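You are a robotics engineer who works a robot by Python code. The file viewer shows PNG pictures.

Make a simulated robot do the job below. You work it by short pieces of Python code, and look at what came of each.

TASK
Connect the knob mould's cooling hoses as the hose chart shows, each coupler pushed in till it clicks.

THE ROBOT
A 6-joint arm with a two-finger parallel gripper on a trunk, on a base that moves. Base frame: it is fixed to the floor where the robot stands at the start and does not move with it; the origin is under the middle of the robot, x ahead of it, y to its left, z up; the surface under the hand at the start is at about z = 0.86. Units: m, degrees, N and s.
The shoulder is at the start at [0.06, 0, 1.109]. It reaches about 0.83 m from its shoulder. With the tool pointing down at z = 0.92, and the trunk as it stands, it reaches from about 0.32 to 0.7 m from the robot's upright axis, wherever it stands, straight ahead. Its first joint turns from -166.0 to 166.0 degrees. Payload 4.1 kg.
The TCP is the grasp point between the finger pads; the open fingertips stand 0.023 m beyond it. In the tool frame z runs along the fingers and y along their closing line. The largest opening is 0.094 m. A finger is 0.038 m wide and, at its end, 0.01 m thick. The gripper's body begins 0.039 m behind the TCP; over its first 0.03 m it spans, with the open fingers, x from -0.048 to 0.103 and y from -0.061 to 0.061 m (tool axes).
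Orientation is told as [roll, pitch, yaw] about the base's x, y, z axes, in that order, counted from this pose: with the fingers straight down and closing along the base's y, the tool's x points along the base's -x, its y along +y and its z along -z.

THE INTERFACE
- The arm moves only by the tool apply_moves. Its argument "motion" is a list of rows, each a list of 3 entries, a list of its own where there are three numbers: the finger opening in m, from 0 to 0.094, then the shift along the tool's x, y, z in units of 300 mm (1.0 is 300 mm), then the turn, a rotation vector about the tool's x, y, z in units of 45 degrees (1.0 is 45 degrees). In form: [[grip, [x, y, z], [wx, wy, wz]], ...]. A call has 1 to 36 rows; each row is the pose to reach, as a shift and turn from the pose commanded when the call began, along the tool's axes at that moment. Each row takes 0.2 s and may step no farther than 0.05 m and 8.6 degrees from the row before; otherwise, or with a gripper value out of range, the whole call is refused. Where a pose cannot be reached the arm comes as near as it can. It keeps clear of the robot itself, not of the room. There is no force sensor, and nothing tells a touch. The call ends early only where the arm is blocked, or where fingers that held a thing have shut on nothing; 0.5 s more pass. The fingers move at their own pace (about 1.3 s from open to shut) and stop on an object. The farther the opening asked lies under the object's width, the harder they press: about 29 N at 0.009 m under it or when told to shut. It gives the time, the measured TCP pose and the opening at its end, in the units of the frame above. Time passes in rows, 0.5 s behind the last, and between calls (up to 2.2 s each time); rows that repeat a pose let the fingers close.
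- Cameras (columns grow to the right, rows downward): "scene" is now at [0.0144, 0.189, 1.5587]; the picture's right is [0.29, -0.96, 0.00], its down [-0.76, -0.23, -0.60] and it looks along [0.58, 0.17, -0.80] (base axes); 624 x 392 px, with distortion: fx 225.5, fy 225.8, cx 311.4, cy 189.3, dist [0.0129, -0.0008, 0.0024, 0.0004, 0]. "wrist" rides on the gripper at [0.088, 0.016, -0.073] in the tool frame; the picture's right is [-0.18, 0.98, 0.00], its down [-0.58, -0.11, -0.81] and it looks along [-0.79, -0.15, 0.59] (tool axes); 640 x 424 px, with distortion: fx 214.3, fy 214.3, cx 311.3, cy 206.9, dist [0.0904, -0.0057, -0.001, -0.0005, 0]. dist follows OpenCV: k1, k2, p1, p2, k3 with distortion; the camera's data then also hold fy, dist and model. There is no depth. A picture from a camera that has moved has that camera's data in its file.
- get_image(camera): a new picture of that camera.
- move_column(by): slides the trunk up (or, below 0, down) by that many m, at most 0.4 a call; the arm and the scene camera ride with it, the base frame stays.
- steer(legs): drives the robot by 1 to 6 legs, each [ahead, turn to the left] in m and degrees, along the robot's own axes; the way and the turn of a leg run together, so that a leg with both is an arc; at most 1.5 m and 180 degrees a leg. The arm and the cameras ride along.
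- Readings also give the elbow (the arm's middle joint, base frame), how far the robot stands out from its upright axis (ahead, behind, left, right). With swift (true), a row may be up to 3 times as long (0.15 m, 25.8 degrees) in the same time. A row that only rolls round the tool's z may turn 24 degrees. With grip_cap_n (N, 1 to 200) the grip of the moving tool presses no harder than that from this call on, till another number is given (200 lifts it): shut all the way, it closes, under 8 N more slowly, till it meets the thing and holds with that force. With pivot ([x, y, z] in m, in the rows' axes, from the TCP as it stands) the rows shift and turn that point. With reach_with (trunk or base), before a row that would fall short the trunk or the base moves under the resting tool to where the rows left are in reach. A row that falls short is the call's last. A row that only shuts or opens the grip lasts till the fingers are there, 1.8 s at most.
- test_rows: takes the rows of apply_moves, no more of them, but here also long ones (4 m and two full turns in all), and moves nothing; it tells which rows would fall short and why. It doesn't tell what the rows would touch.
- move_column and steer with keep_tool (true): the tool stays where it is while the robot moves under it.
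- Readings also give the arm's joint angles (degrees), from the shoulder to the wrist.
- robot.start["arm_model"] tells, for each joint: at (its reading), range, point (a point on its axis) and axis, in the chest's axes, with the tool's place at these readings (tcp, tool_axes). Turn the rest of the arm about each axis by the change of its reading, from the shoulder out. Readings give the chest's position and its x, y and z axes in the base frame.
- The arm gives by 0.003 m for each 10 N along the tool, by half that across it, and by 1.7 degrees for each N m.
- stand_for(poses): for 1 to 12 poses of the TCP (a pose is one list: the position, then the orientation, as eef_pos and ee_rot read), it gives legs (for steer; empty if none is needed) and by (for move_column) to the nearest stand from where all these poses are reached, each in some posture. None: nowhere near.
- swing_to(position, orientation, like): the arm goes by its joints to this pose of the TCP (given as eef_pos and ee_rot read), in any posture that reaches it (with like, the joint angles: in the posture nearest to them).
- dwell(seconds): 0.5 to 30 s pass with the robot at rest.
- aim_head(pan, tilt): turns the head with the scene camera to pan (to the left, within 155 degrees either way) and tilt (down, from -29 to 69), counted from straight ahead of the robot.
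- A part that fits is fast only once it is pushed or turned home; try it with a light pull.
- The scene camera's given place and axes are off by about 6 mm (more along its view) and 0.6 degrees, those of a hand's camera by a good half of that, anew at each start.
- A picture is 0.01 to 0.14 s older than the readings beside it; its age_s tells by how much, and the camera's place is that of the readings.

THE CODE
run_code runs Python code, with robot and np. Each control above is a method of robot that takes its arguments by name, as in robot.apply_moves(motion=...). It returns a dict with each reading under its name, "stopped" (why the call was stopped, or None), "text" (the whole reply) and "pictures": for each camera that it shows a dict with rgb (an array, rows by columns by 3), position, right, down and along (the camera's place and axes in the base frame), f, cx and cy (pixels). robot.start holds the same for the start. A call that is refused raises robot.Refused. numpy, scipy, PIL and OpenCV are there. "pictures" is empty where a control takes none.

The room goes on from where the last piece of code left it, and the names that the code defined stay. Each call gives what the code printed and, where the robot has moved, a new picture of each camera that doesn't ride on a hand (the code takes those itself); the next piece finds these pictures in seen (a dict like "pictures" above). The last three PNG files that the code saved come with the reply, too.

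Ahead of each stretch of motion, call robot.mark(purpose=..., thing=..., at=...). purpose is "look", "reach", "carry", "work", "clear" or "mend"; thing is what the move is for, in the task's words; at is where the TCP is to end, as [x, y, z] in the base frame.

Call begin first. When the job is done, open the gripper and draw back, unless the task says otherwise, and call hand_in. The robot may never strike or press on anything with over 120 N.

Request:
begin()

```text
The code runs in /workdir/runs/start0.
time: 0.0
eef_pos: [0.4255, 0.0664, 1.2691]
ee_rot: [0.0, 0.0, 0.0]
grip_width: 0.0939
joint angles: [-10.5, -0.4, 0.0, 92.3, 0.0, 88.0, 10.5]
elbow: [0.0935, 0.0076, 1.4216]
trunk travel left (down, up): [-0.539, 0.051]
robot x, y, heading: [0.0002, -0.0009, 0.3]
stands out: [0.474, 0.255, 0.297, 0.268]
chest position: [0.0, 0.0006, 1.1075]
chest axes: [[1.0, 0.0, 0.0], [0.0, 1.0, -0.0001], [0.0, 0.0001, 1.0]]
head pan, tilt: [16.8, 52.9]
at 0 s; pictures: scene
```

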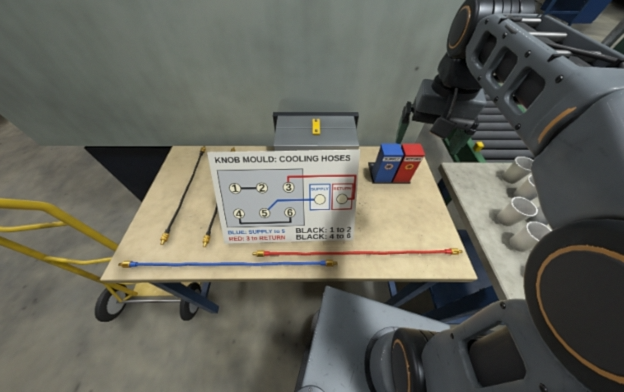

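```python
from PIL import Image
import cv2
print(robot.start.keys())
print(robot.start['arm_model'])
print(robot.start['text'])
s=robot.get_image(camera='scene'); w=robot.get_image(camera='wrist')
print(s.keys(), s['pictures']['scene'].keys())
S=s['pictures']['scene']; W=w['pictures']['wrist']
for k in S:
    if k!='rgb': print(k,S[k],W.get(k))
Image.fromarray(S['rgb']).crop((90,90,490,300)).resize((1600,840),Image.LANCZOS).save('s.png')
Image.fromarray(W['rgb']).resize((1280,848),Image.LANCZOS).save('w.png')
```

```text
dict_keys(['stopped', 'text', 'time', 'eef_pos', 'ee_rot', 'grip_width', 'joint angles', 'elbow', 'trunk travel left (down, up)', 'robot x, y, heading', 'stands out', 'chest position', 'chest axes', 'head pan, tilt', 'pictures', 'arm_model'])
{'at': [-10.52, -0.38, 0.0, 92.33, 0.0, 88.05, 10.52], 'range': [[-164.0, 164.0], [-84.0, 118.0], [0.0, 0.0], [2.0, 147.0], [-164.0, 164.0], [-115.0, 115.0], [-172.0, 172.0]], 'point': [[0.06, -0.0001, -0.1608], [0.06, -0.0001, 0.0001], [0.0594, -0.0002, 0.0937], [0.0936, 0.0061, 0.3125], [0.2007, 0.026, 0.345], [0.4258, 0.0678, 0.3372], [0.4258, 0.0678, 0.2672]], 'axis': [[0.0, 0.0001, -1.0], [-0.1826, 0.9832, 0.0001], [0.0, 0.0, 0.0], [-0.1826, 0.9832, 0.0001], [0.9826, 0.1825, -0.034], [-0.1826, 0.9832, 0.0], [0.0001, 0.0, -1.0]], 'slides': [False, False, False, False, False, False, False], 'tcp': [0.4258, 0.0678, 0.1602], 'tool_axes': [[-1.0, 0.0, -0.0001], [0.0, 1.0, 0.0], [0.0001, 0.0, -1.0]]}
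time: 0.0
eef_pos: [0.4255, 0.0664, 1.2691]
ee_rot: [0.0, 0.0, 0.0]
grip_width: 0.0939
joint angles: [-10.5, -0.4, 0.0, 92.3, 0.0, 88.0, 10.5]
elbow: [0.0935, 0.0076, 1.4216]
trunk travel left (down, up): [-0.539, 0.051]
robot x, y, heading: [0.0002, -0.0009, 0.3]
stands out: [0.474, 0.255, 0.297, 0.268]
chest position: [0.0, 0.0006, 1.1075]
chest axes: [[1.0, 0.0, 0.0], [0.0, 1.0, -0.0001], [0.0, 0.0001, 1.0]]
head pan, tilt: [16.8, 52.9]
dict_keys(['stopped', 'text', 'taken', 'pictures']) dict_keys(['position', 'right', 'down', 'along', 'f', 'cx', 'cy', 'fy', 'dist', 'model', 'age_s', 'rgb'])
position [0.0144 0.189  1.5587] [0.3382 0.0859 1.3427]
right [ 2.899e-01 -9.571e-01  1.000e-04] [0.183  0.9831 0.0019]
down [-0.7638 -0.2314 -0.6026] [ 0.5817 -0.1098  0.806 ]
along [ 0.5767  0.1746 -0.798 ] [ 0.7926 -0.1464 -0.592 ]
f 225.5 214.3
cx 311.4 311.3
cy 189.3 206.9
fy 225.8 214.3
dist [ 0.0129 -0.0008  0.0024  0.0004  0.    ] [ 0.0904 -0.0057 -0.001  -0.0005  0.    ]
model radial radial
age_s 0.028 0.022
at 0 s; pictures: s.png, w.png
```

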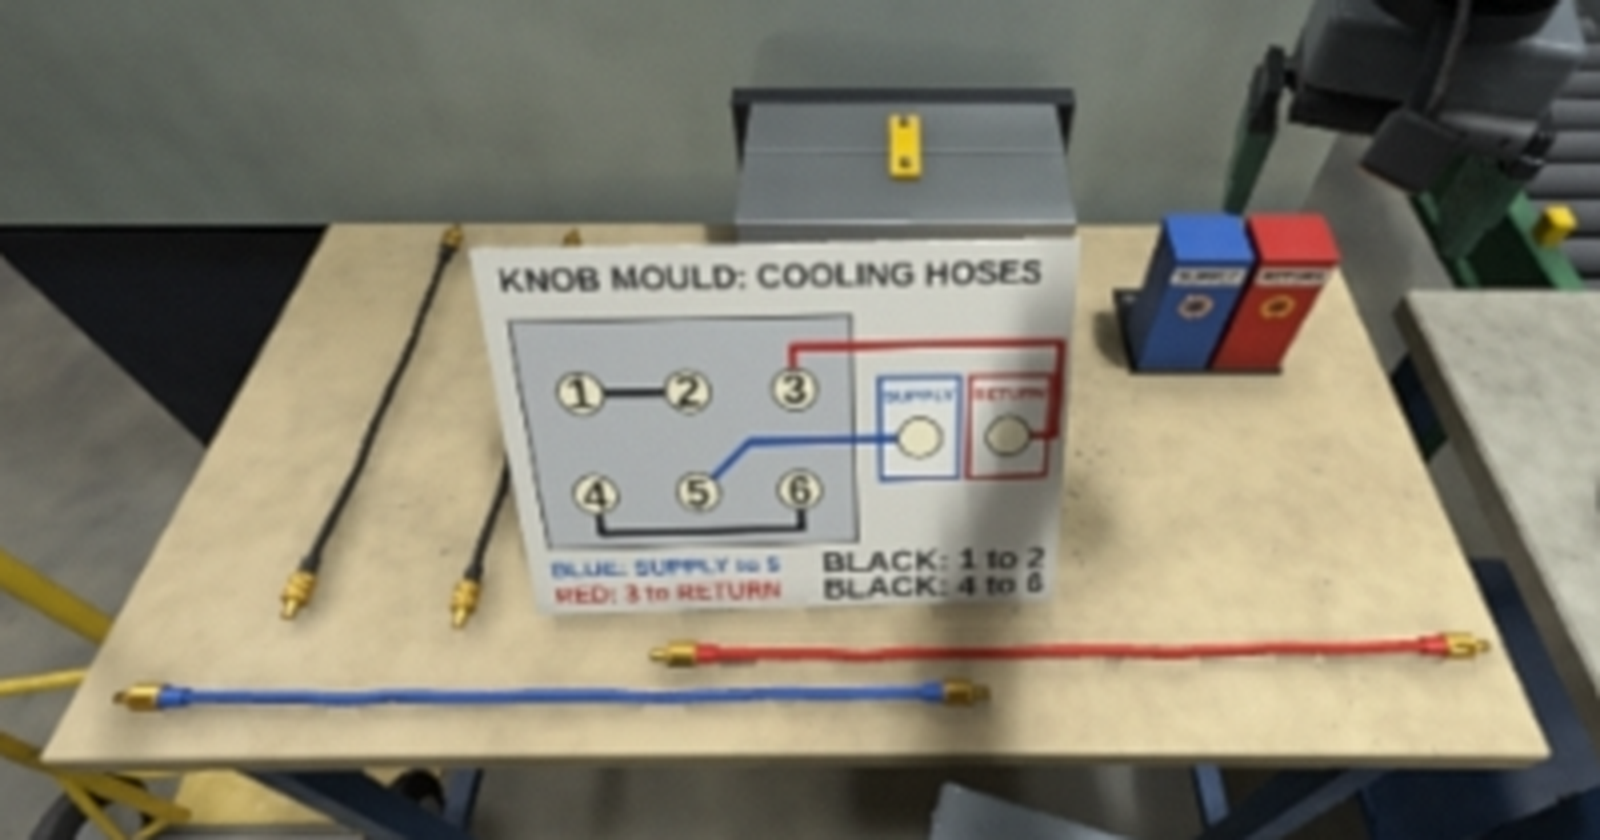

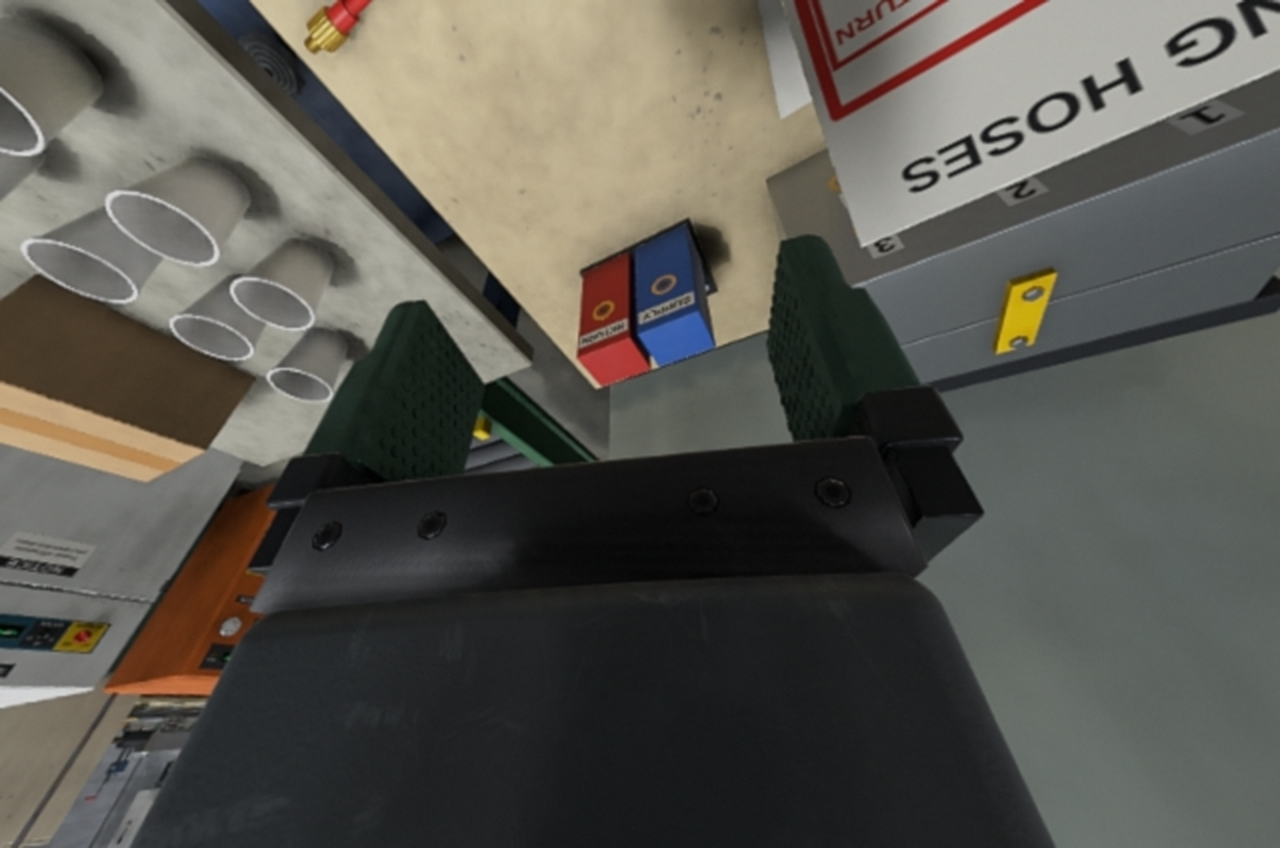

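```python
from scipy.spatial.transform import Rotation as Rot
np.set_printoptions(precision=4,suppress=True,linewidth=150)
def KD(c):
    return np.array([[c['f'],0,c['cx']],[0,c['fy'],c['cy']],[0,0,1.]]), np.array(c['dist'],float)
def camR(c): return np.array([c['right'],c['down'],c['along']],float).T
def ray(c,u,v):
    K,D=KD(c)
    p=cv2.undistortPointsIter(np.array([[[u,v]]],float),K,D,None,None,(cv2.TERM_CRITERIA_COUNT|cv2.TERM_CRITERIA_EPS,100,1e-9))[0,0]
    d=camR(c)@np.array([p[0],p[1],1]); return np.array(c['position'],float), d/np.linalg.norm(d)
def onz(c,u,v,z):
    o,d=ray(c,u,v); return o+d*(z-o[2])/d[2]
def onplane(c,u,v,p0,n):
    o,d=ray(c,u,v); return o+d*np.dot(np.array(p0)-o,n)/np.dot(d,n)
def proj(c,P):
    K,D=KD(c); P=np.atleast_2d(np.array(P,float))
    q=(P-np.array(c['position']))@camR(c)
    return cv2.projectPoints(q,np.zeros(3),np.zeros(3),K,D)[0][:,0]
def tri(obs):
    A=np.zeros((3,3));b=np.zeros(3)
    for c,u,v in obs:
        o,d=ray(c,u,v); M=np.eye(3)-np.outer(d,d); A+=M;b+=M@o
    P=np.linalg.solve(A,b)
    return P,[np.round(proj(c,P)[0]-[u,v],1) for c,u,v in obs]
from PIL import ImageDraw
def zoom(c,box,sc,name,grid=10,pts=None):
    x0,y0,x1,y1=box
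    im=Image.fromarray(c['rgb']).crop(box).resize((int((x1-x0)*sc),int((y1-y0)*sc)),Image.BICUBIC)
    d=ImageDraw.Draw(im)
    if grid:
        for x in range((x0//grid+1)*grid,x1,grid):
            X=(x-x0+.5)*sc; d.line([X,0,X,6],fill='yellow'); d.text((X-8,8),str(x),fill='yellow')
        for y in range((y0//grid+1)*grid,y1,grid):
            Y=(y-y0+.5)*sc; d.line([0,Y,6,Y],fill='yellow'); d.text((8,Y-5),str(y),fill='yellow')
    if pts is not None:
        for u,v in pts:
            X=(u-x0+.5)*sc;Y=(v-y0+.5)*sc; d.line([X-5,Y,X+5,Y],fill='magenta'); d.line([X,Y-5,X,Y+5],fill='magenta')
    im.save(name)
S0,W0=S,W
sp=lambda x,y:(90+x/4-.5,90+y/4-.5)
wp=lambda x,y:(x/2-.5,y/2-.5)
for n,a,b in [('supply',(1194,305),(664,285)),('return',(1276,306),(603,310)),('chart TR',(1079,238),(862,246)),('red R tip',(1487,646),(310,47)),('yellow screw',(905,162),(1035,293)),('manif base FR',(1281,373),(580,270)),('manif base FL',(1133,373),(690,219)),('red top FR',(1339,263),(577,357))]:
    print(n,tri([(S0,*sp(*a)),(W0,*wp(*b))]))
for n,a in dict(tFL=(42,760),tFR=(1550,755),tBL=(330,225),chBL=(550,614),chBR=(1057,600)).items(): print(n,onz(S0,*sp(*a),0.86))
for n,a in dict(b1n=(288,618),b1f=(457,226),b2n=(457,626),b2f=(574,230),blL=(115,698),blR=(990,692),rL=(650,655),rR=(1488,646)).items(): print(n,onz(S0,*sp(*a),0.87))
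```

```text
supply (array([0.6527, 0.0788, 0.9339]), [array([0.8, 0.8]), array([1.6, 0.8])])
return (array([0.6667, 0.006 , 0.942 ]), [array([1.4, 0.6]), array([2.2, 0.3])])
chart TR (array([0.5131, 0.1963, 1.1117]), [array([0.2, 0.7]), array([1. , 1.5])])
red R tip (array([ 0.4204, -0.1887,  0.8669]), [array([ 1.4, -0. ]), array([ 2.1, -1. ])])
yellow screw (array([0.626 , 0.3584, 1.0571]), [array([0. , 0.5]), array([0.3, 1. ])])
manif base FR (array([ 0.6665, -0.0271,  0.8564]), [array([1.3, 0.4]), array([ 1.8, -0. ])])
manif base FL (array([0.6325, 0.1151, 0.845 ]), [array([0.4, 0.4]), array([0.9, 0.5])])
red top FR (array([ 0.6926, -0.0319,  0.9855]), [array([1.1, 0.2]), array([ 1.5, -0.1])])
tFL [0.0206 0.8442 0.86  ]
tFR [ 0.3468 -0.2243  0.86  ]
tBL [0.5737 1.0181 0.86  ]
chBL [0.2282 0.5433 0.86  ]
chBR [0.3607 0.147  0.86  ]
b1n [0.1623 0.7381 0.87  ]
b1f [0.6051 0.8704 0.87  ]
b2n [0.1949 0.6043 0.87  ]
b2f [0.637  0.7425 0.87  ]
blL [0.0716 0.8198 0.87  ]
blR [0.2662 0.1832 0.87  ]
rL [0.2173 0.4457 0.87  ]
rR [ 0.4173 -0.1835  0.87  ]
at 0 s; pictures: none, as the robot has not moved
```

```python
th=np.radians(17.0)
RT=np.array([[np.cos(th),-np.sin(th),0],[np.sin(th),np.cos(th),0],[0,0,1]])
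T=lambda P: np.array(P)@RT      # base->table
B=lambda p: np.array(p)@RT.T    # table->base
for n,a in dict(foot1=(757,0),foot2=(782,118),foot3=(812,104),mouldBR=(767,181),mouldB2=(826,150),tabBR=(598,388),tabR=(252,0),t2corner=(533,365)).items(): print(n,T(onz(W0,*wp(*a),0.86)))
for n,a in dict(mTL=(736,221),mTR=(1076,221),mBL=(750,104),mBR=(1057,104)).items(): print(n,T(onz(S0,*sp(*a),1.052)))
zoom(W0,(340,0,640,200),5,'w.png')
zoom(S0,(190,100,380,260),7,'s.png')
zoom(S0,(280,0,624,392),3,'s2.png',grid=20)
```

```text
foot1 [0.4875 0.0316 0.86  ]
foot2 [0.5775 0.0357 0.86  ]
foot3 [0.5799 0.0617 0.86  ]
mouldBR [0.6281 0.0118 0.86  ]
mouldB2 [0.6271 0.0692 0.86  ]
tabBR [ 0.8405 -0.3229  0.86  ]
tabR [ 0.3116 -0.3239  0.86  ]
t2corner [ 0.7411 -0.3874  0.86  ]
mTL [0.6366 0.3005 1.052 ]
mTR [0.6359 0.0192 1.052 ]
mBL [0.7977 0.3033 1.052 ]
mBR [0.7968 0.0163 1.052 ]
at 0 s; pictures: w.png, s.png, s2.png
```

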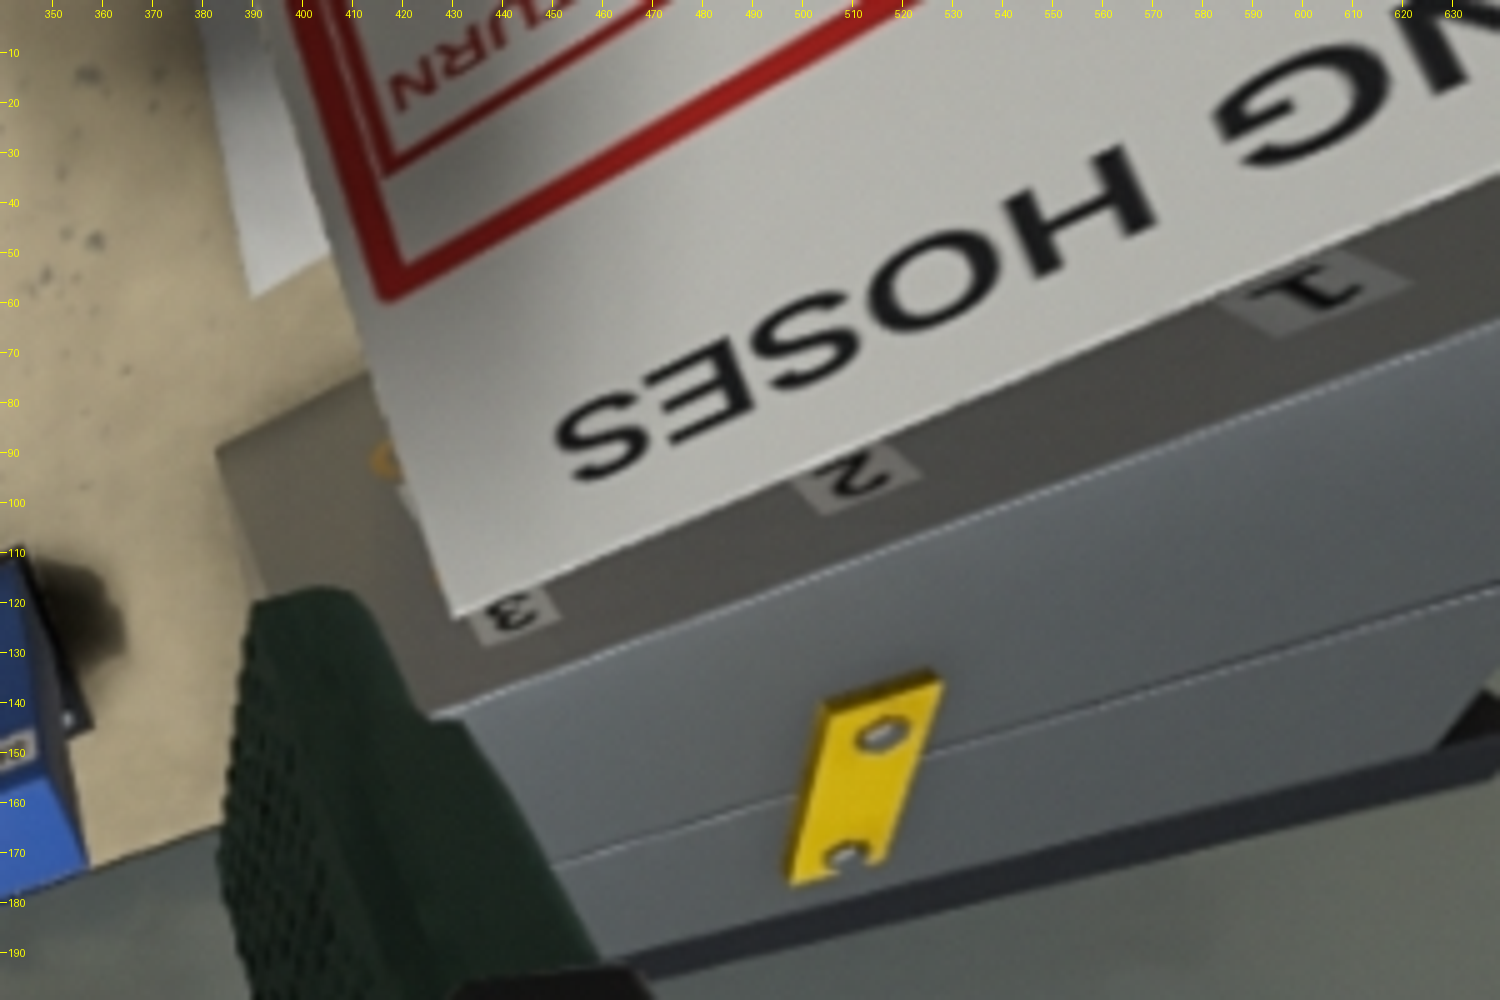

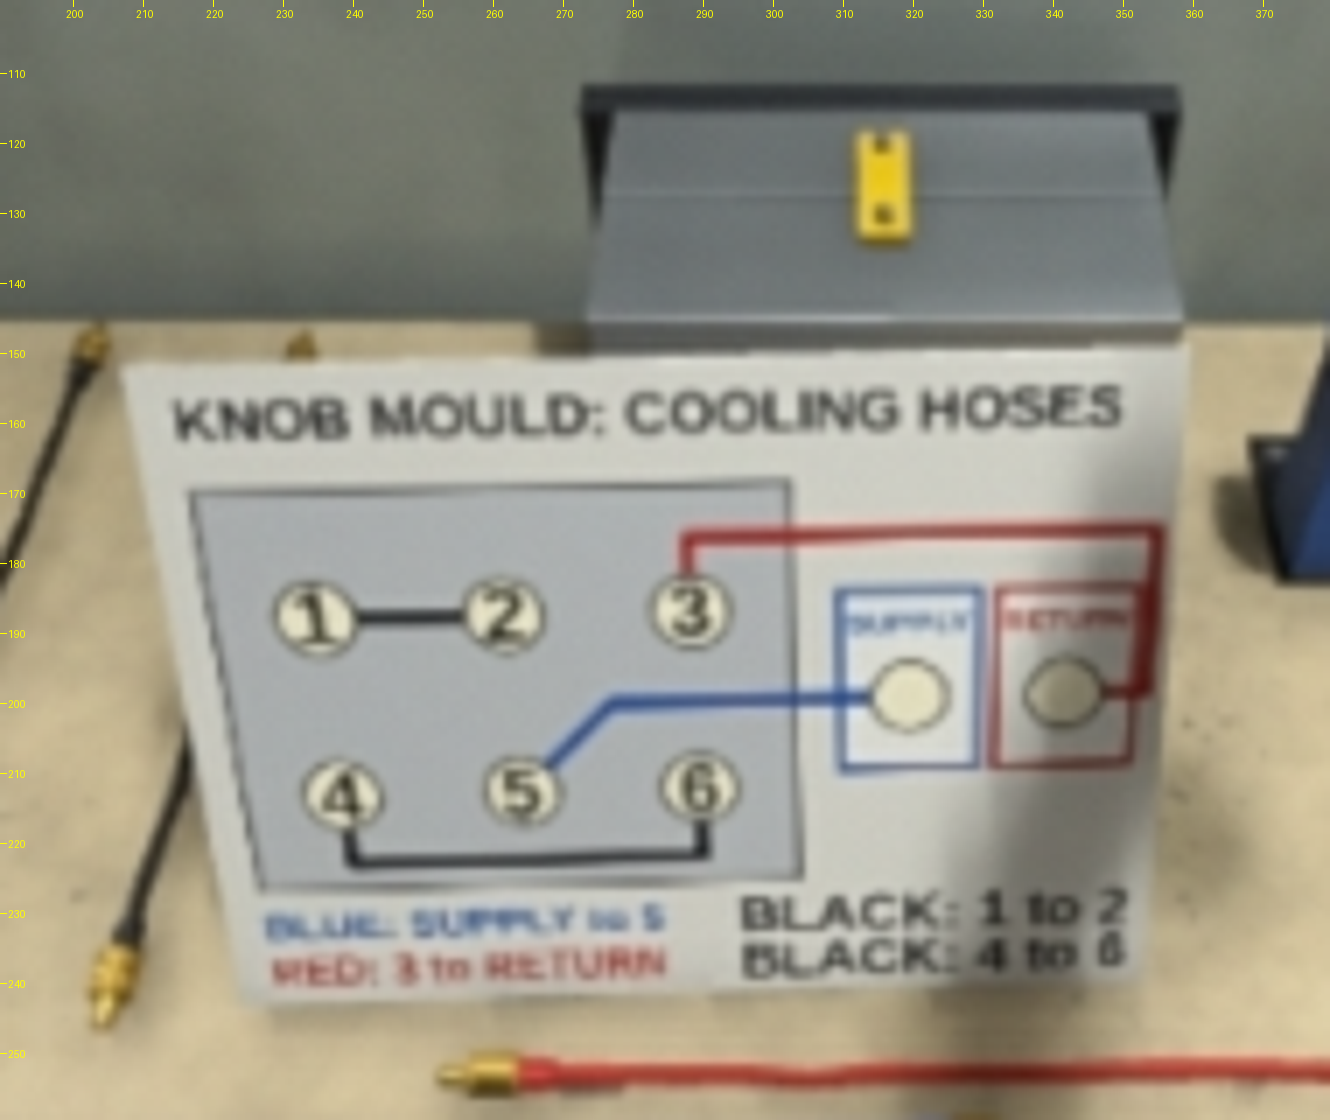

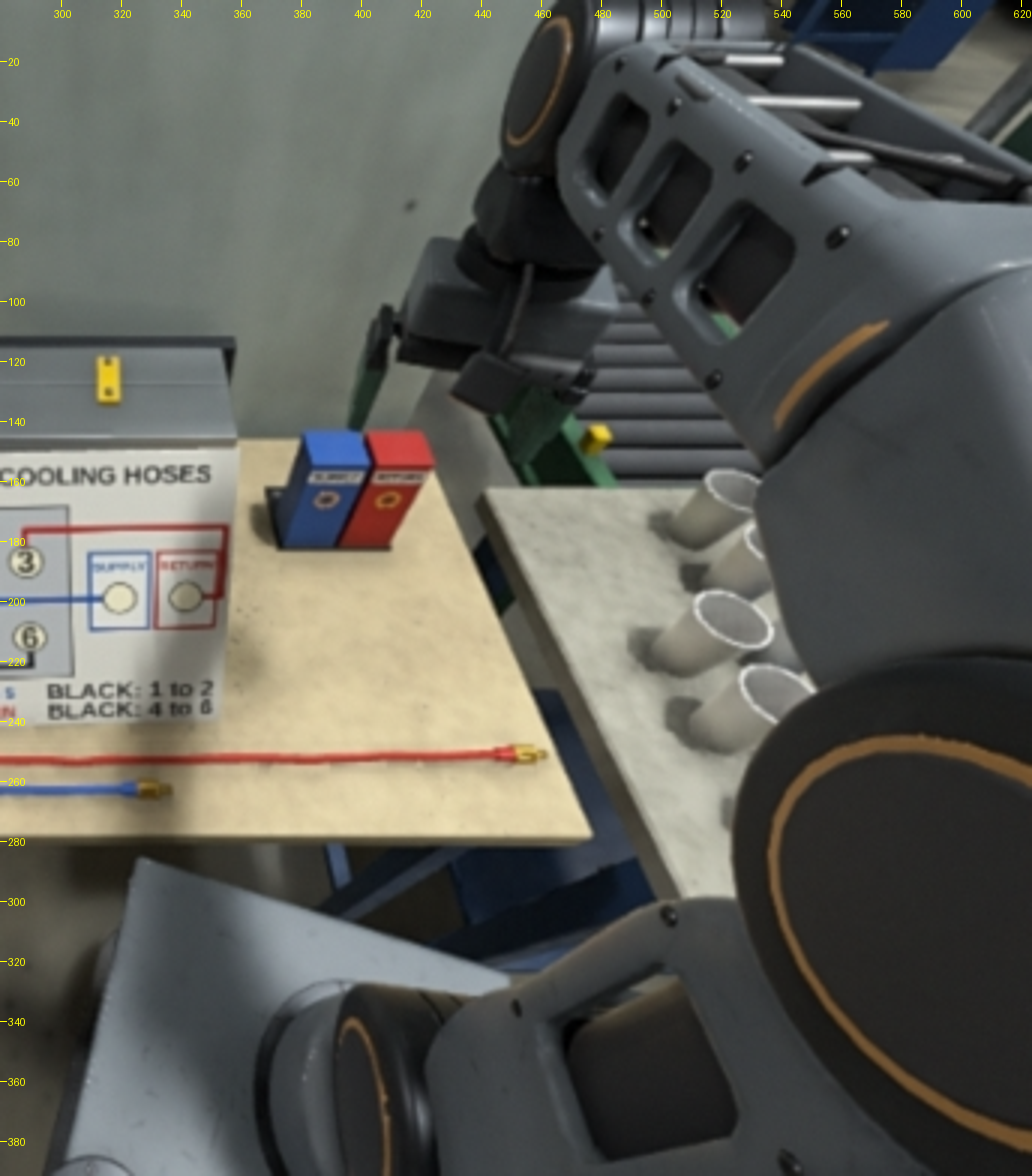

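```python
print('t2 corner',T(tri([(S0,441.5,162.7),(W0,266,182)])[0]))
for z in (0.3,0.6,0.86,0.947): print(z,onz(S0,326.5,285.7,z),onz(S0,298,390,z),onz(S0,449,324,z))
robot.mark(purpose='look',thing='floor round the base',at=[0.4255,0.0664,1.2691])
r=robot.aim_head(pan=125,tilt=69)
print(r['text'])
S1=robot.get_image(camera='scene')['pictures']['scene']
zoom(S1,(0,0,624,392),2.4,'s.png',grid=20)
```

```text
t2 corner [ 0.7462 -0.3884  0.8524]
0.3 [0.3389 0.2041 0.3   ] [-0.0889  0.2161  0.3   ] [ 0.3449 -0.399   0.3   ]
0.6 [0.2616 0.2005 0.6   ] [-0.0643  0.2096  0.6   ] [ 0.2661 -0.2589  0.6   ]
0.86 [0.1945 0.1974 0.86  ] [-0.0429  0.204   0.86  ] [ 0.1978 -0.1374  0.86  ]
0.947 [0.1721 0.1963 0.947 ] [-0.0358  0.2022  0.947 ] [ 0.175  -0.0968  0.947 ]
time: 2.3
eef_pos: [0.4255, 0.0664, 1.2691]
ee_rot: [0.0, 0.0, 0.0]
grip_width: 0.0939
joint angles: [-10.5, -0.4, 0.0, 92.3, 0.0, 88.0, 10.5]
elbow: [0.0935, 0.0076, 1.4216]
trunk travel left (down, up): [-0.539, 0.051]
robot x, y, heading: [0.0002, -0.0009, 0.3]
stands out: [0.474, 0.255, 0.289, 0.268]
chest position: [0.0, 0.0006, 1.1075]
chest axes: [[1.0, 0.0, 0.0], [0.0, 1.0, -0.0001], [0.0, 0.0001, 1.0]]
head pan, tilt: [125.0, 68.7]
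at 2 s; pictures: scene, s.png
```

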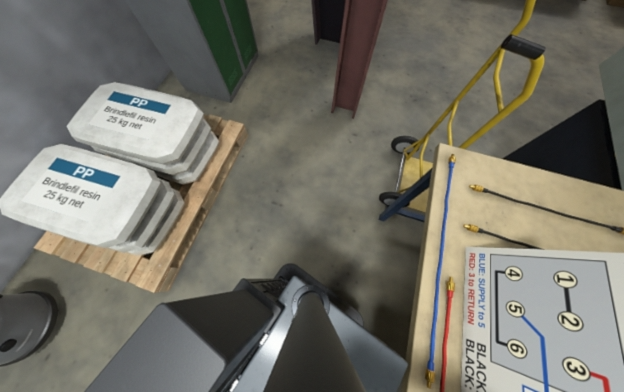

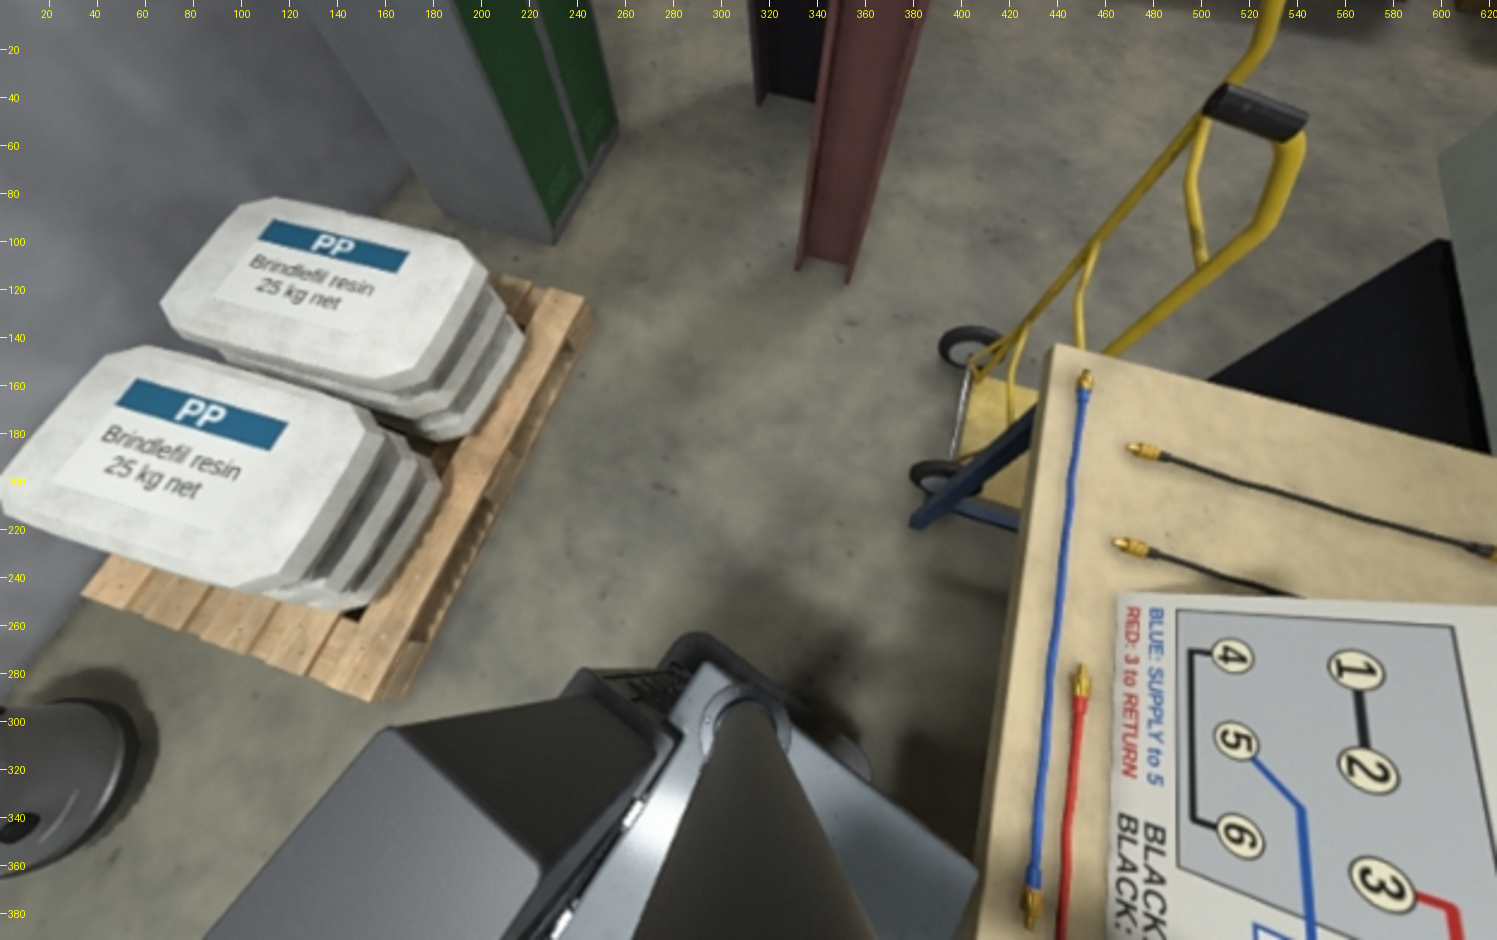

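```python
print(S1['position'])
for n,a in dict(palNear=(158,292),palFar=(246,132),bin=(55,312),leg=(380,219),baseRL=(290,263),base2=(360,320)).items(): print(n,onz(S1,*a,0.0),T(onz(S1,*a,0.0)))
print('leg R?',T(onz(S0,396,304,0)), 'leg L',T(onz(S0,216,312,0)))
print('plate corner',tri([(S0,326.5,285.7),(S1,407,364)]))
print('chart BL',T(onz(S1,465,246,0.86)))
AM=robot.start['arm_model']
idx=[0,1,3,4,5,6]
q0=np.array(AM['at'])[idx]; PT=np.array(AM['point'])[idx]; AX=np.array(AM['axis'])[idx]; RG=np.array(AM['range'])[idx]
AX=AX/np.linalg.norm(AX,axis=1)[:,None]
def fk(q):
    p=np.array(AM['tcp']); R=np.array(AM['tool_axes']).T
    for i in range(5,-1,-1):
        M=Rot.from_rotvec(AX[i]*np.radians(q[i]-q0[i])).as_matrix()
        p=PT[i]+M@(p-PT[i]); R=M@R
    return p,R
from scipy.optimize import least_squares
Rz=lambda d: Rot.from_euler('z',d,degrees=True).as_matrix()
Ry=lambda d: Rot.from_euler('y',d,degrees=True).as_matrix()
Rx=lambda d: Rot.from_euler('x',d,degrees=True).as_matrix()
R0=np.diag([-1.,1,-1])
def ik(pT,RTool,stand,qi=None):
    # stand=(a,b,heading rel. to bench,chest z); pose in bench axes
    H=Rz(stand[2]); p=H.T@(np.array(pT)-[stand[0],stand[1],stand[3]]); R=H.T@RTool
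    best=None
    az=-np.degrees(np.arctan2(p[1],p[0]-.06))
    seeds=[qi] if qi is not None else [[az,30,80,0,60,j] for j in (-120,0,120)]
    for s in seeds:
        def f(q):
            a,b=fk(q); return np.r_[a-p,0.2*Rot.from_matrix(b@R.T).as_rotvec()]
        r=least_squares(f,np.clip(s,RG[:,0]+.1,RG[:,1]-.1),bounds=(RG[:,0],RG[:,1]),x_scale=50)
        if best is None or r.cost<best.cost-1e-10: best=r
    return np.round(best.x,1),round(float(np.linalg.norm(best.fun)),4)
def Rg(yaw,tilt,roll=0): return Rz(yaw)@Rx(roll)@Ry(-tilt)@R0   # yaw = direction of coupler tip
def Rchart(yaw=0,phi=0,side=1,lean=33):
    z=-np.array([np.sin(np.radians(lean)),0,np.cos(np.radians(lean))]); x=np.array([0,side,0.]); y=np.cross(z,x)
    return Rz(yaw)@np.array([x,y,z]).T@Ry(phi)
poses=dict(chart=([.535,.245,1.09],Rchart()),chartR=([.535,-.18,1.09],Rchart()),chartL=([.535,.56,1.09],Rchart()),chartTop=([.68,.16,1.30],Rchart(180)),
 b2n=([.39,.52,.885],Rg(180,20)),b1n=([.40,.66,.885],Rg(180,20)),blL=([.31,.73,.885],Rg(90,20)),blR=([.31,.13,.885],Rg(-90,20)),rR=([.345,-.27,.885],Rg(-90,20)),rL=([.34,.33,.885],Rg(90,20)),
 ret=([.61,-.19,.95],Rg(0,20)),p4=([.6,.25,.93],Rg(0,20)),p3=([.6,.07,1.0],Rg(0,20)),far=([.7,.5,.885],Rg(0,20)))
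for st in [(0,0,-17,1.108),(0.03,0.22,0,1.108)]:
    print(st)
    for n,(p,R) in poses.items(): print('  ',n,*ik(p,R,st))
```

```text
[-0.0933  0.2142  1.5399]
palNear [-0.8267 -0.3915  0.    ] [-0.905  -0.1327  0.    ]
palFar [-1.161   0.8126 -0.    ] [-0.8727  1.1165 -0.    ]
bin [-1.2449 -0.8068 -0.    ] [-1.4264 -0.4076 -0.    ]
leg [0.0799 0.7994 0.    ] [0.3101 0.7411 0.    ]
baseRL [-0.2585  0.2079  0.    ] [-0.1864  0.2744  0.    ]
base2 [0.2751 0.191  0.    ] [0.3189 0.1022 0.    ]
leg R? [ 0.3521 -0.3512  0.    ] leg L [0.3112 0.759  0.    ]
plate corner (array([0.1706, 0.1946, 0.9511]), [array([0.6, 0.4]), array([ 0.6, -0.6])])
chart BL [0.3737 0.4549 0.86  ]
(0, 0, -17, 1.108)
   chart [-41.6  60.9  33.5  14.5 115.  117.3] 0.002
   chartR [ -1.2  49.5  54.3  -9.  108.   73.9] 0.0
   chartL [-61.3  72.7  12.8  26.6  92.2 141.8] 0.1322
   chartTop [-35.7  47.7  20.8 -10.2  80.  -72.4] 0.0
   b2n [ -70.8   88.2   12.8   16.1   88.9 -127.6] 0.0116
   b1n [ -76.3   87.8   12.8   17.7   70.7 -122.4] 0.1033
   blL [-87.   89.1  12.8   8.   48.7 -23. ] 0.0644
   blR [-56.5  30.1 131.7 -27.8  34.4 154.8] 0.0
   rR [ 16.7  31.7 128.  -62.5  18.7 115.8] 0.0
   rL [-62.4  37.2 115.8  48.8  18.6 -90. ] 0.0
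   ret [  2.3  43.8  86.8  12.7  31.  -29.1] 0.0
   p4 [-46.   50.8  77.5 -16.8  35.1  41.4] 0.0
   p3 [-27.3  33.8  94.7  -6.6  32.   15.3] 0.0
   far [-58.2  89.3  12.8 -15.2  46.7  46.5] 0.1012
(0.03, 0.22, 0, 1.108)
   chart [ -2.7  37.1  75.6   1.5 100.3  92.5] 0.0
   chartR [ 36.2  70.3  15.7 -22.  115.   47.1] 0.0265
   chartL [-32.1  64.   27.7  18.8 115.  126.2] 0.0042
   chartTop [  6.9  25.4  58.1   4.2  63.7 -97.7] 0.0
   b2n [ -39.8   44.5  100.1   16.1   52.1 -152. ] 0.0
   b1n [ -49.9   60.1   68.2   16.7   65.8 -138.9] 0.0
   blL [-63.9  48.5  91.9  22.5  23.1 -45.6] 0.0
   blR [  7.4  24.9 147.  -66.2  22.1 148. ] 0.0196
   rR [ 59.3  48.4  92.2 -25.3  24.2  52.5] 0.0
   rL [ -11.2   24.5  145.8   74.5   20.4 -151.6] 0.0
   ret [ 41.7  62.4  51.7  16.8  52.  -50.5] 0.0
   p4 [ -3.8  36.2 105.6  -4.2  18.3   7.6] 0.0
   p3 [ 18.4  31.3  98.9  12.   31.3 -27.7] 0.0
   far [-27.   69.4  49.7 -13.   43.6  35.1] 0.0
at 2 s; pictures: none, as the robot has not moved
```

```python
print('wall corner',T(tri([(S0,58,146),(S1,600,99)])[0]))
robot.mark(purpose='reach',thing='hose chart',at=[float(x) for x in B([0.43,0.27,1.269])])
r=robot.steer(legs=[[-0.30,-16],[0,65],[0.29,-32]])
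print(r['text'])
r=robot.aim_head(pan=-10,tilt=54)
print(r['text'])
S2=robot.get_image(camera='scene')['pictures']['scene']
W2=robot.get_image(camera='wrist')['pictures']['wrist']; r2=r
zoom(S2,(0,0,624,392),2.4,'s.png',grid=20)
zoom(W2,(0,0,640,424),2.4,'w.png',grid=20)
```

```text
wall corner [0.4965 0.8111 1.144 ]
time: 9.2
eef_pos: [0.3308, 0.3912, 1.27]
ee_rot: [-0.1, 0.0, 17.1]
grip_width: 0.0939
joint angles: [-10.5, -0.3, 0.0, 92.2, 0.0, 88.1, 10.5]
elbow: [0.0287, 0.2352, 1.4232]
trunk travel left (down, up): [-0.539, 0.051]
robot x, y, heading: [-0.059, 0.1999, 17.0]
stands out: [0.474, 0.264, 0.289, 0.268]
chest position: [-0.0574, 0.2001, 1.1087]
chest axes: [[0.9559, 0.2936, 0.0002], [-0.2936, 0.9559, -0.0001], [-0.0003, 0.0001, 1.0]]
head pan, tilt: [125.0, 68.7]
time: 11.7
eef_pos: [0.3311, 0.3911, 1.2699]
ee_rot: [-0.1, 0.0, 17.1]
grip_width: 0.0939
joint angles: [-10.5, -0.3, 0.0, 92.2, 0.0, 88.1, 10.5]
elbow: [0.0287, 0.2352, 1.4232]
trunk travel left (down, up): [-0.539, 0.051]
robot x, y, heading: [-0.059, 0.1999, 17.0]
stands out: [0.474, 0.264, 0.276, 0.268]
chest position: [-0.0572, 0.2001, 1.1087]
chest axes: [[0.956, 0.2935, 0.0], [-0.2935, 0.956, -0.0001], [0.0, 0.0001, 1.0]]
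head pan, tilt: [-10.1, 54.0]
at 12 s; pictures: scene, s.png, w.png
```

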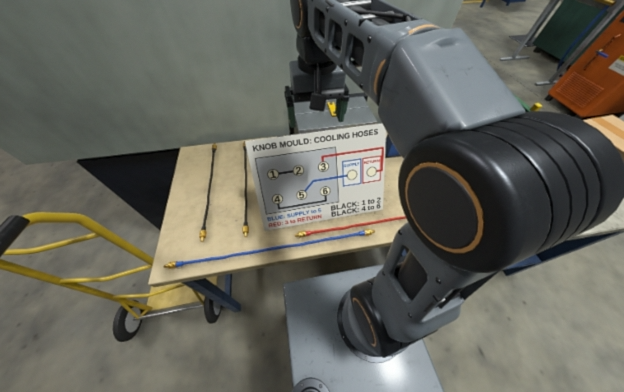

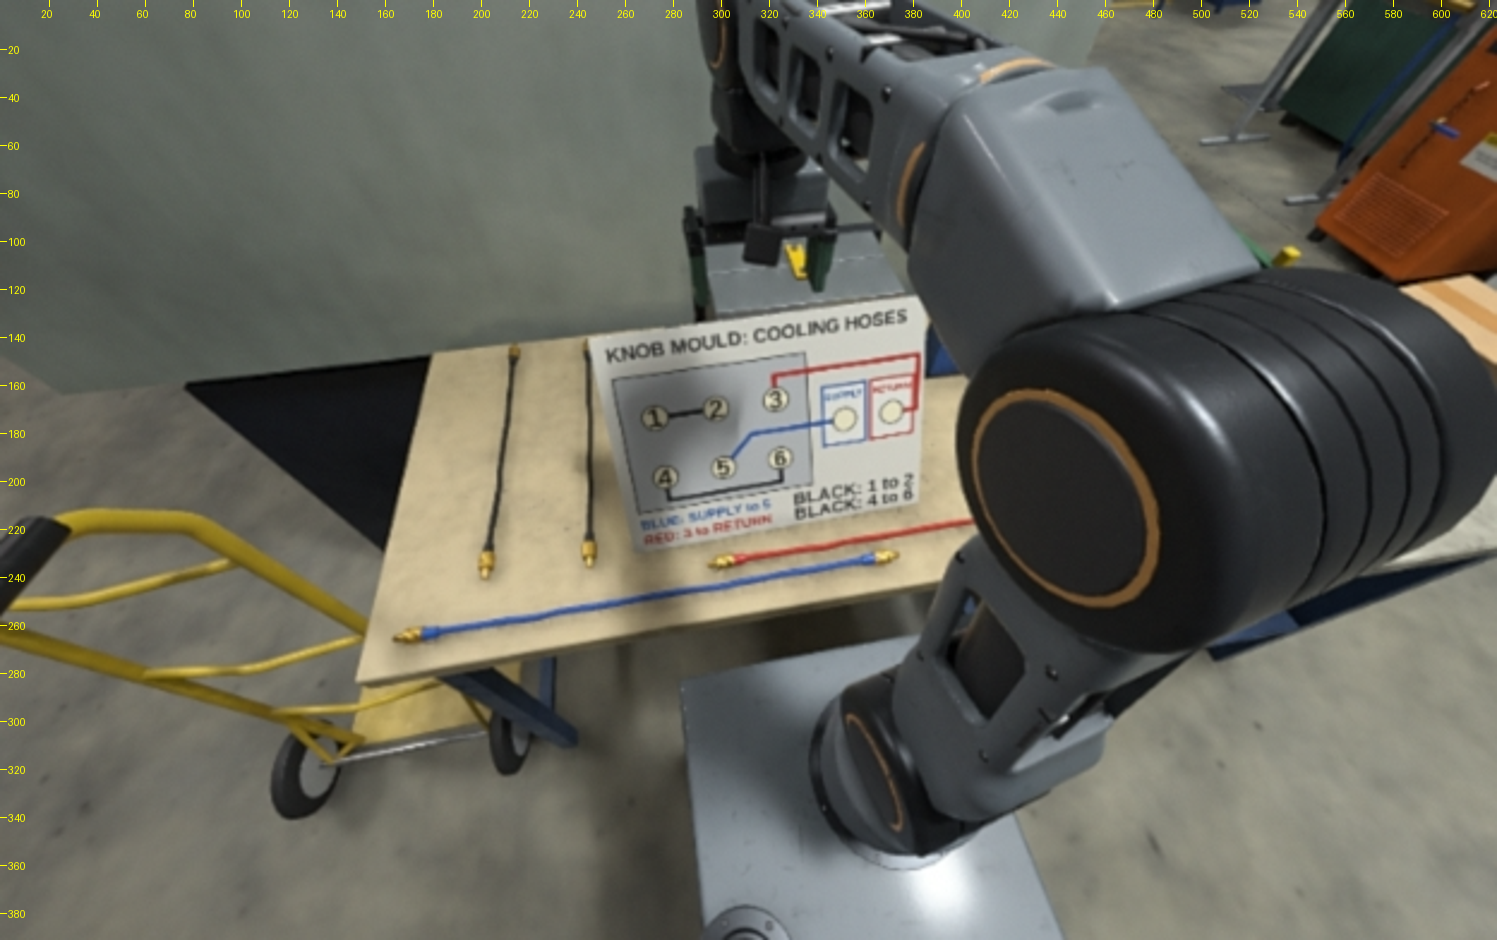

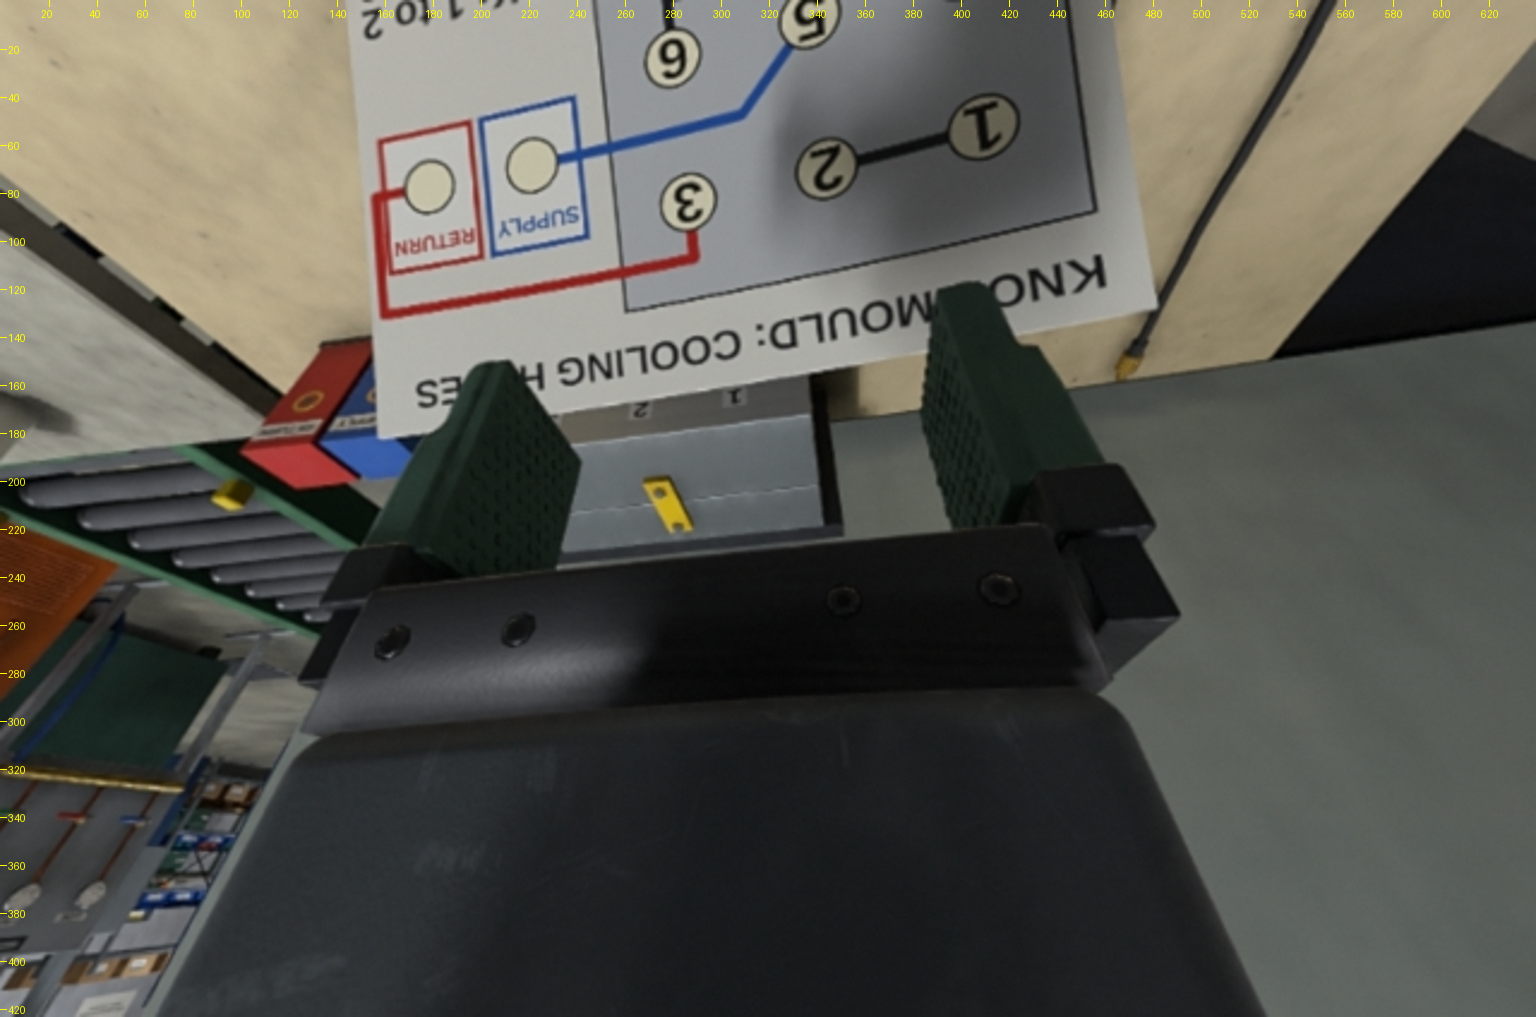

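```python
z24=lambda x,y:(x/2.4-.5,y/2.4-.5)
s7=lambda x,y:(190+x/7-.5,100+y/7-.5)
w5=lambda x,y:(340+x/5-.5,y/5-.5)
pts=dict(
 cTR=[(S0,*s7(1189,345)),(W0,*w5(453,618)),(W2,*z24(379,439)),(S2,*z24(928,294))],
 cTL=[(S0,*s7(122,367)),(W2,*z24(1158,307)),(S2,*z24(587,338))],
 c1=[(S0,*s7(316,620)),(W2,*z24(984,126)),(S2,*z24(654,417)),(S1,*z24(1357,671))],
 c3=[(S0,*s7(689,611)),(W2,*z24(689,201)),(S2,*z24(775,399)),(S1,*z24(1385,885))],
 c6=[(S0,*s7(700,787)),(W2,*z24(672,57)),(S2,*z24(780,458)),(S1,*z24(1241,836))],
 cBL=[(S0,*s7(253,1008)),(S2,*z24(637,553)),(S1,*z24(1117,592))],
 cBR=[(S0,*s7(1141,985)),(S2,*z24(919,503))],
 scr=[(S0,*s7(883,214)),(W0,*w5(882,734)),(W2,*z24(660,492))],
 scr2=[(S0,*s7(882,145)),(W0,*w5(847,858)),(W2,*z24(679,526))],
 l1=[(W0,*w5(1310,292)),(W2,*z24(734,396))],
 l2=[(W0,*w5(853,475)),(W2,*z24(640,409))],
 mTL=[(S0,*s7(586,320)),(W2,*z24(810,414))],
 mBL=[(S0,*s7(615,112)),(W2,*z24(824,526)),(W0,*w5(1435,750))],
 pBL=[(S0,*s7(583,87)),(W2,*z24(843,535))],
 strapFL=[(W0,*w5(944,682)),(W2,*z24(670,478))],
 ret=[(S0,*sp(1276,306)),(W0,*wp(603,310)),(W2,*z24(308,401))],
 b2f=[(W2,*z24(1130,364)),(S0,*s7(301,352))],
)
P={}
for n,o in pts.items():
    p,e=tri(o); P[n]=T(p); print(n,P[n],np.array(e).ravel())
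    ow=[x for x in o if x[0] is W0 or x[0] is W2]
    if len(ow)==2: print('     wrist only',T(tri(ow)[0]))
A=np.array([P[k] for k in ['cTR','cTL','c1','c3','c6','cBL','cBR']]); n=np.linalg.svd(A-A.mean(0))[2][2]; n*=np.sign(n[2])
print(n,np.degrees(np.arcsin(n[2])),np.degrees(np.arctan2(-n[1],-n[0])),(A-A.mean(0))@n)
zoom(W2,(220,140,380,250),9,'w.png')
```

```text
cTR [0.5373 0.0374 1.1245] [ 1.5  0.2  4.3 -0.1  3.1 -0.4  0.9  0.2]
     wrist only [0.5361 0.0335 1.1247]
cTL [0.5374 0.4648 1.1145] [ 1.7 -0.   5.7  1.7  0.3  1.2]
c1 [0.477  0.3984 1.0261] [ 1.7 -0.1  6.4 -0.   1.4  0.9  0.7 -0.7]
c3 [0.4734 0.2415 1.0369] [ 0.9 -0.3  4.1 -1.9  1.6  0.2  1.5 -0.4]
c6 [0.4338 0.2398 0.9611] [ 1.1 -0.2  4.8 -2.5  1.5  0.2  1.4 -0. ]
cBL [0.3775 0.4568 0.8576] [ 0.4 -0.3  0.2  1.   1.  -0.3]
cBR [0.3821 0.0418 0.8703] [-0.1 -0.4  0.2  0.3]
scr [0.6878 0.154  1.0693] [ 1.9  0.4  3.2 -0.1  1.8 -0.1]
     wrist only [0.6864 0.1504 1.0694]
scr2 [0.7446 0.1541 1.0687] [ 1.7  0.1  2.4 -0.4  1.6 -0.1]
     wrist only [0.7432 0.1507 1.0693]
l1 [0.6238 0.2294 1.0296] [ 0.   0.6 -0.1 -0.3]
     wrist only [0.6238 0.2294 1.0296]
l2 [0.6236 0.1501 1.0298] [ 0.1  0.6 -0.1 -0.4]
     wrist only [0.6236 0.1501 1.0298]
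mTL [0.5851 0.2896 1.0983] [ 0.1 -0.5  0.2 -1.1]
mBL [0.7867 0.2936 1.058 ] [ 1.8  0.4  2.1 -0.2  2.7  0.3]
     wrist only [0.7823 0.2887 1.06  ]
pBL [0.7428 0.3058 1.1008] [0.3 0.8 0.6 1.3]
strapFL [0.6753 0.1628 1.0655] [-0.1 -0.3  0.   0.2]
     wrist only [0.6753 0.1628 1.0655]
ret [ 0.6206 -0.1776  0.966 ] [ 1.8 -0.1  2.4 -0.4  0.2 -0.7]
     wrist only [ 0.6243 -0.1853  0.9609]
b2f [0.3737 0.3184 1.2929] [-20.8 -59.   -2.5  -7.7]
[-0.853   0.0095  0.5218] 31.456243826064032 -0.639635695201662 [-0.0027 -0.0039  0.0008  0.0081  0.0023 -0.0017 -0.0029]
at 12 s; pictures: w.png
```

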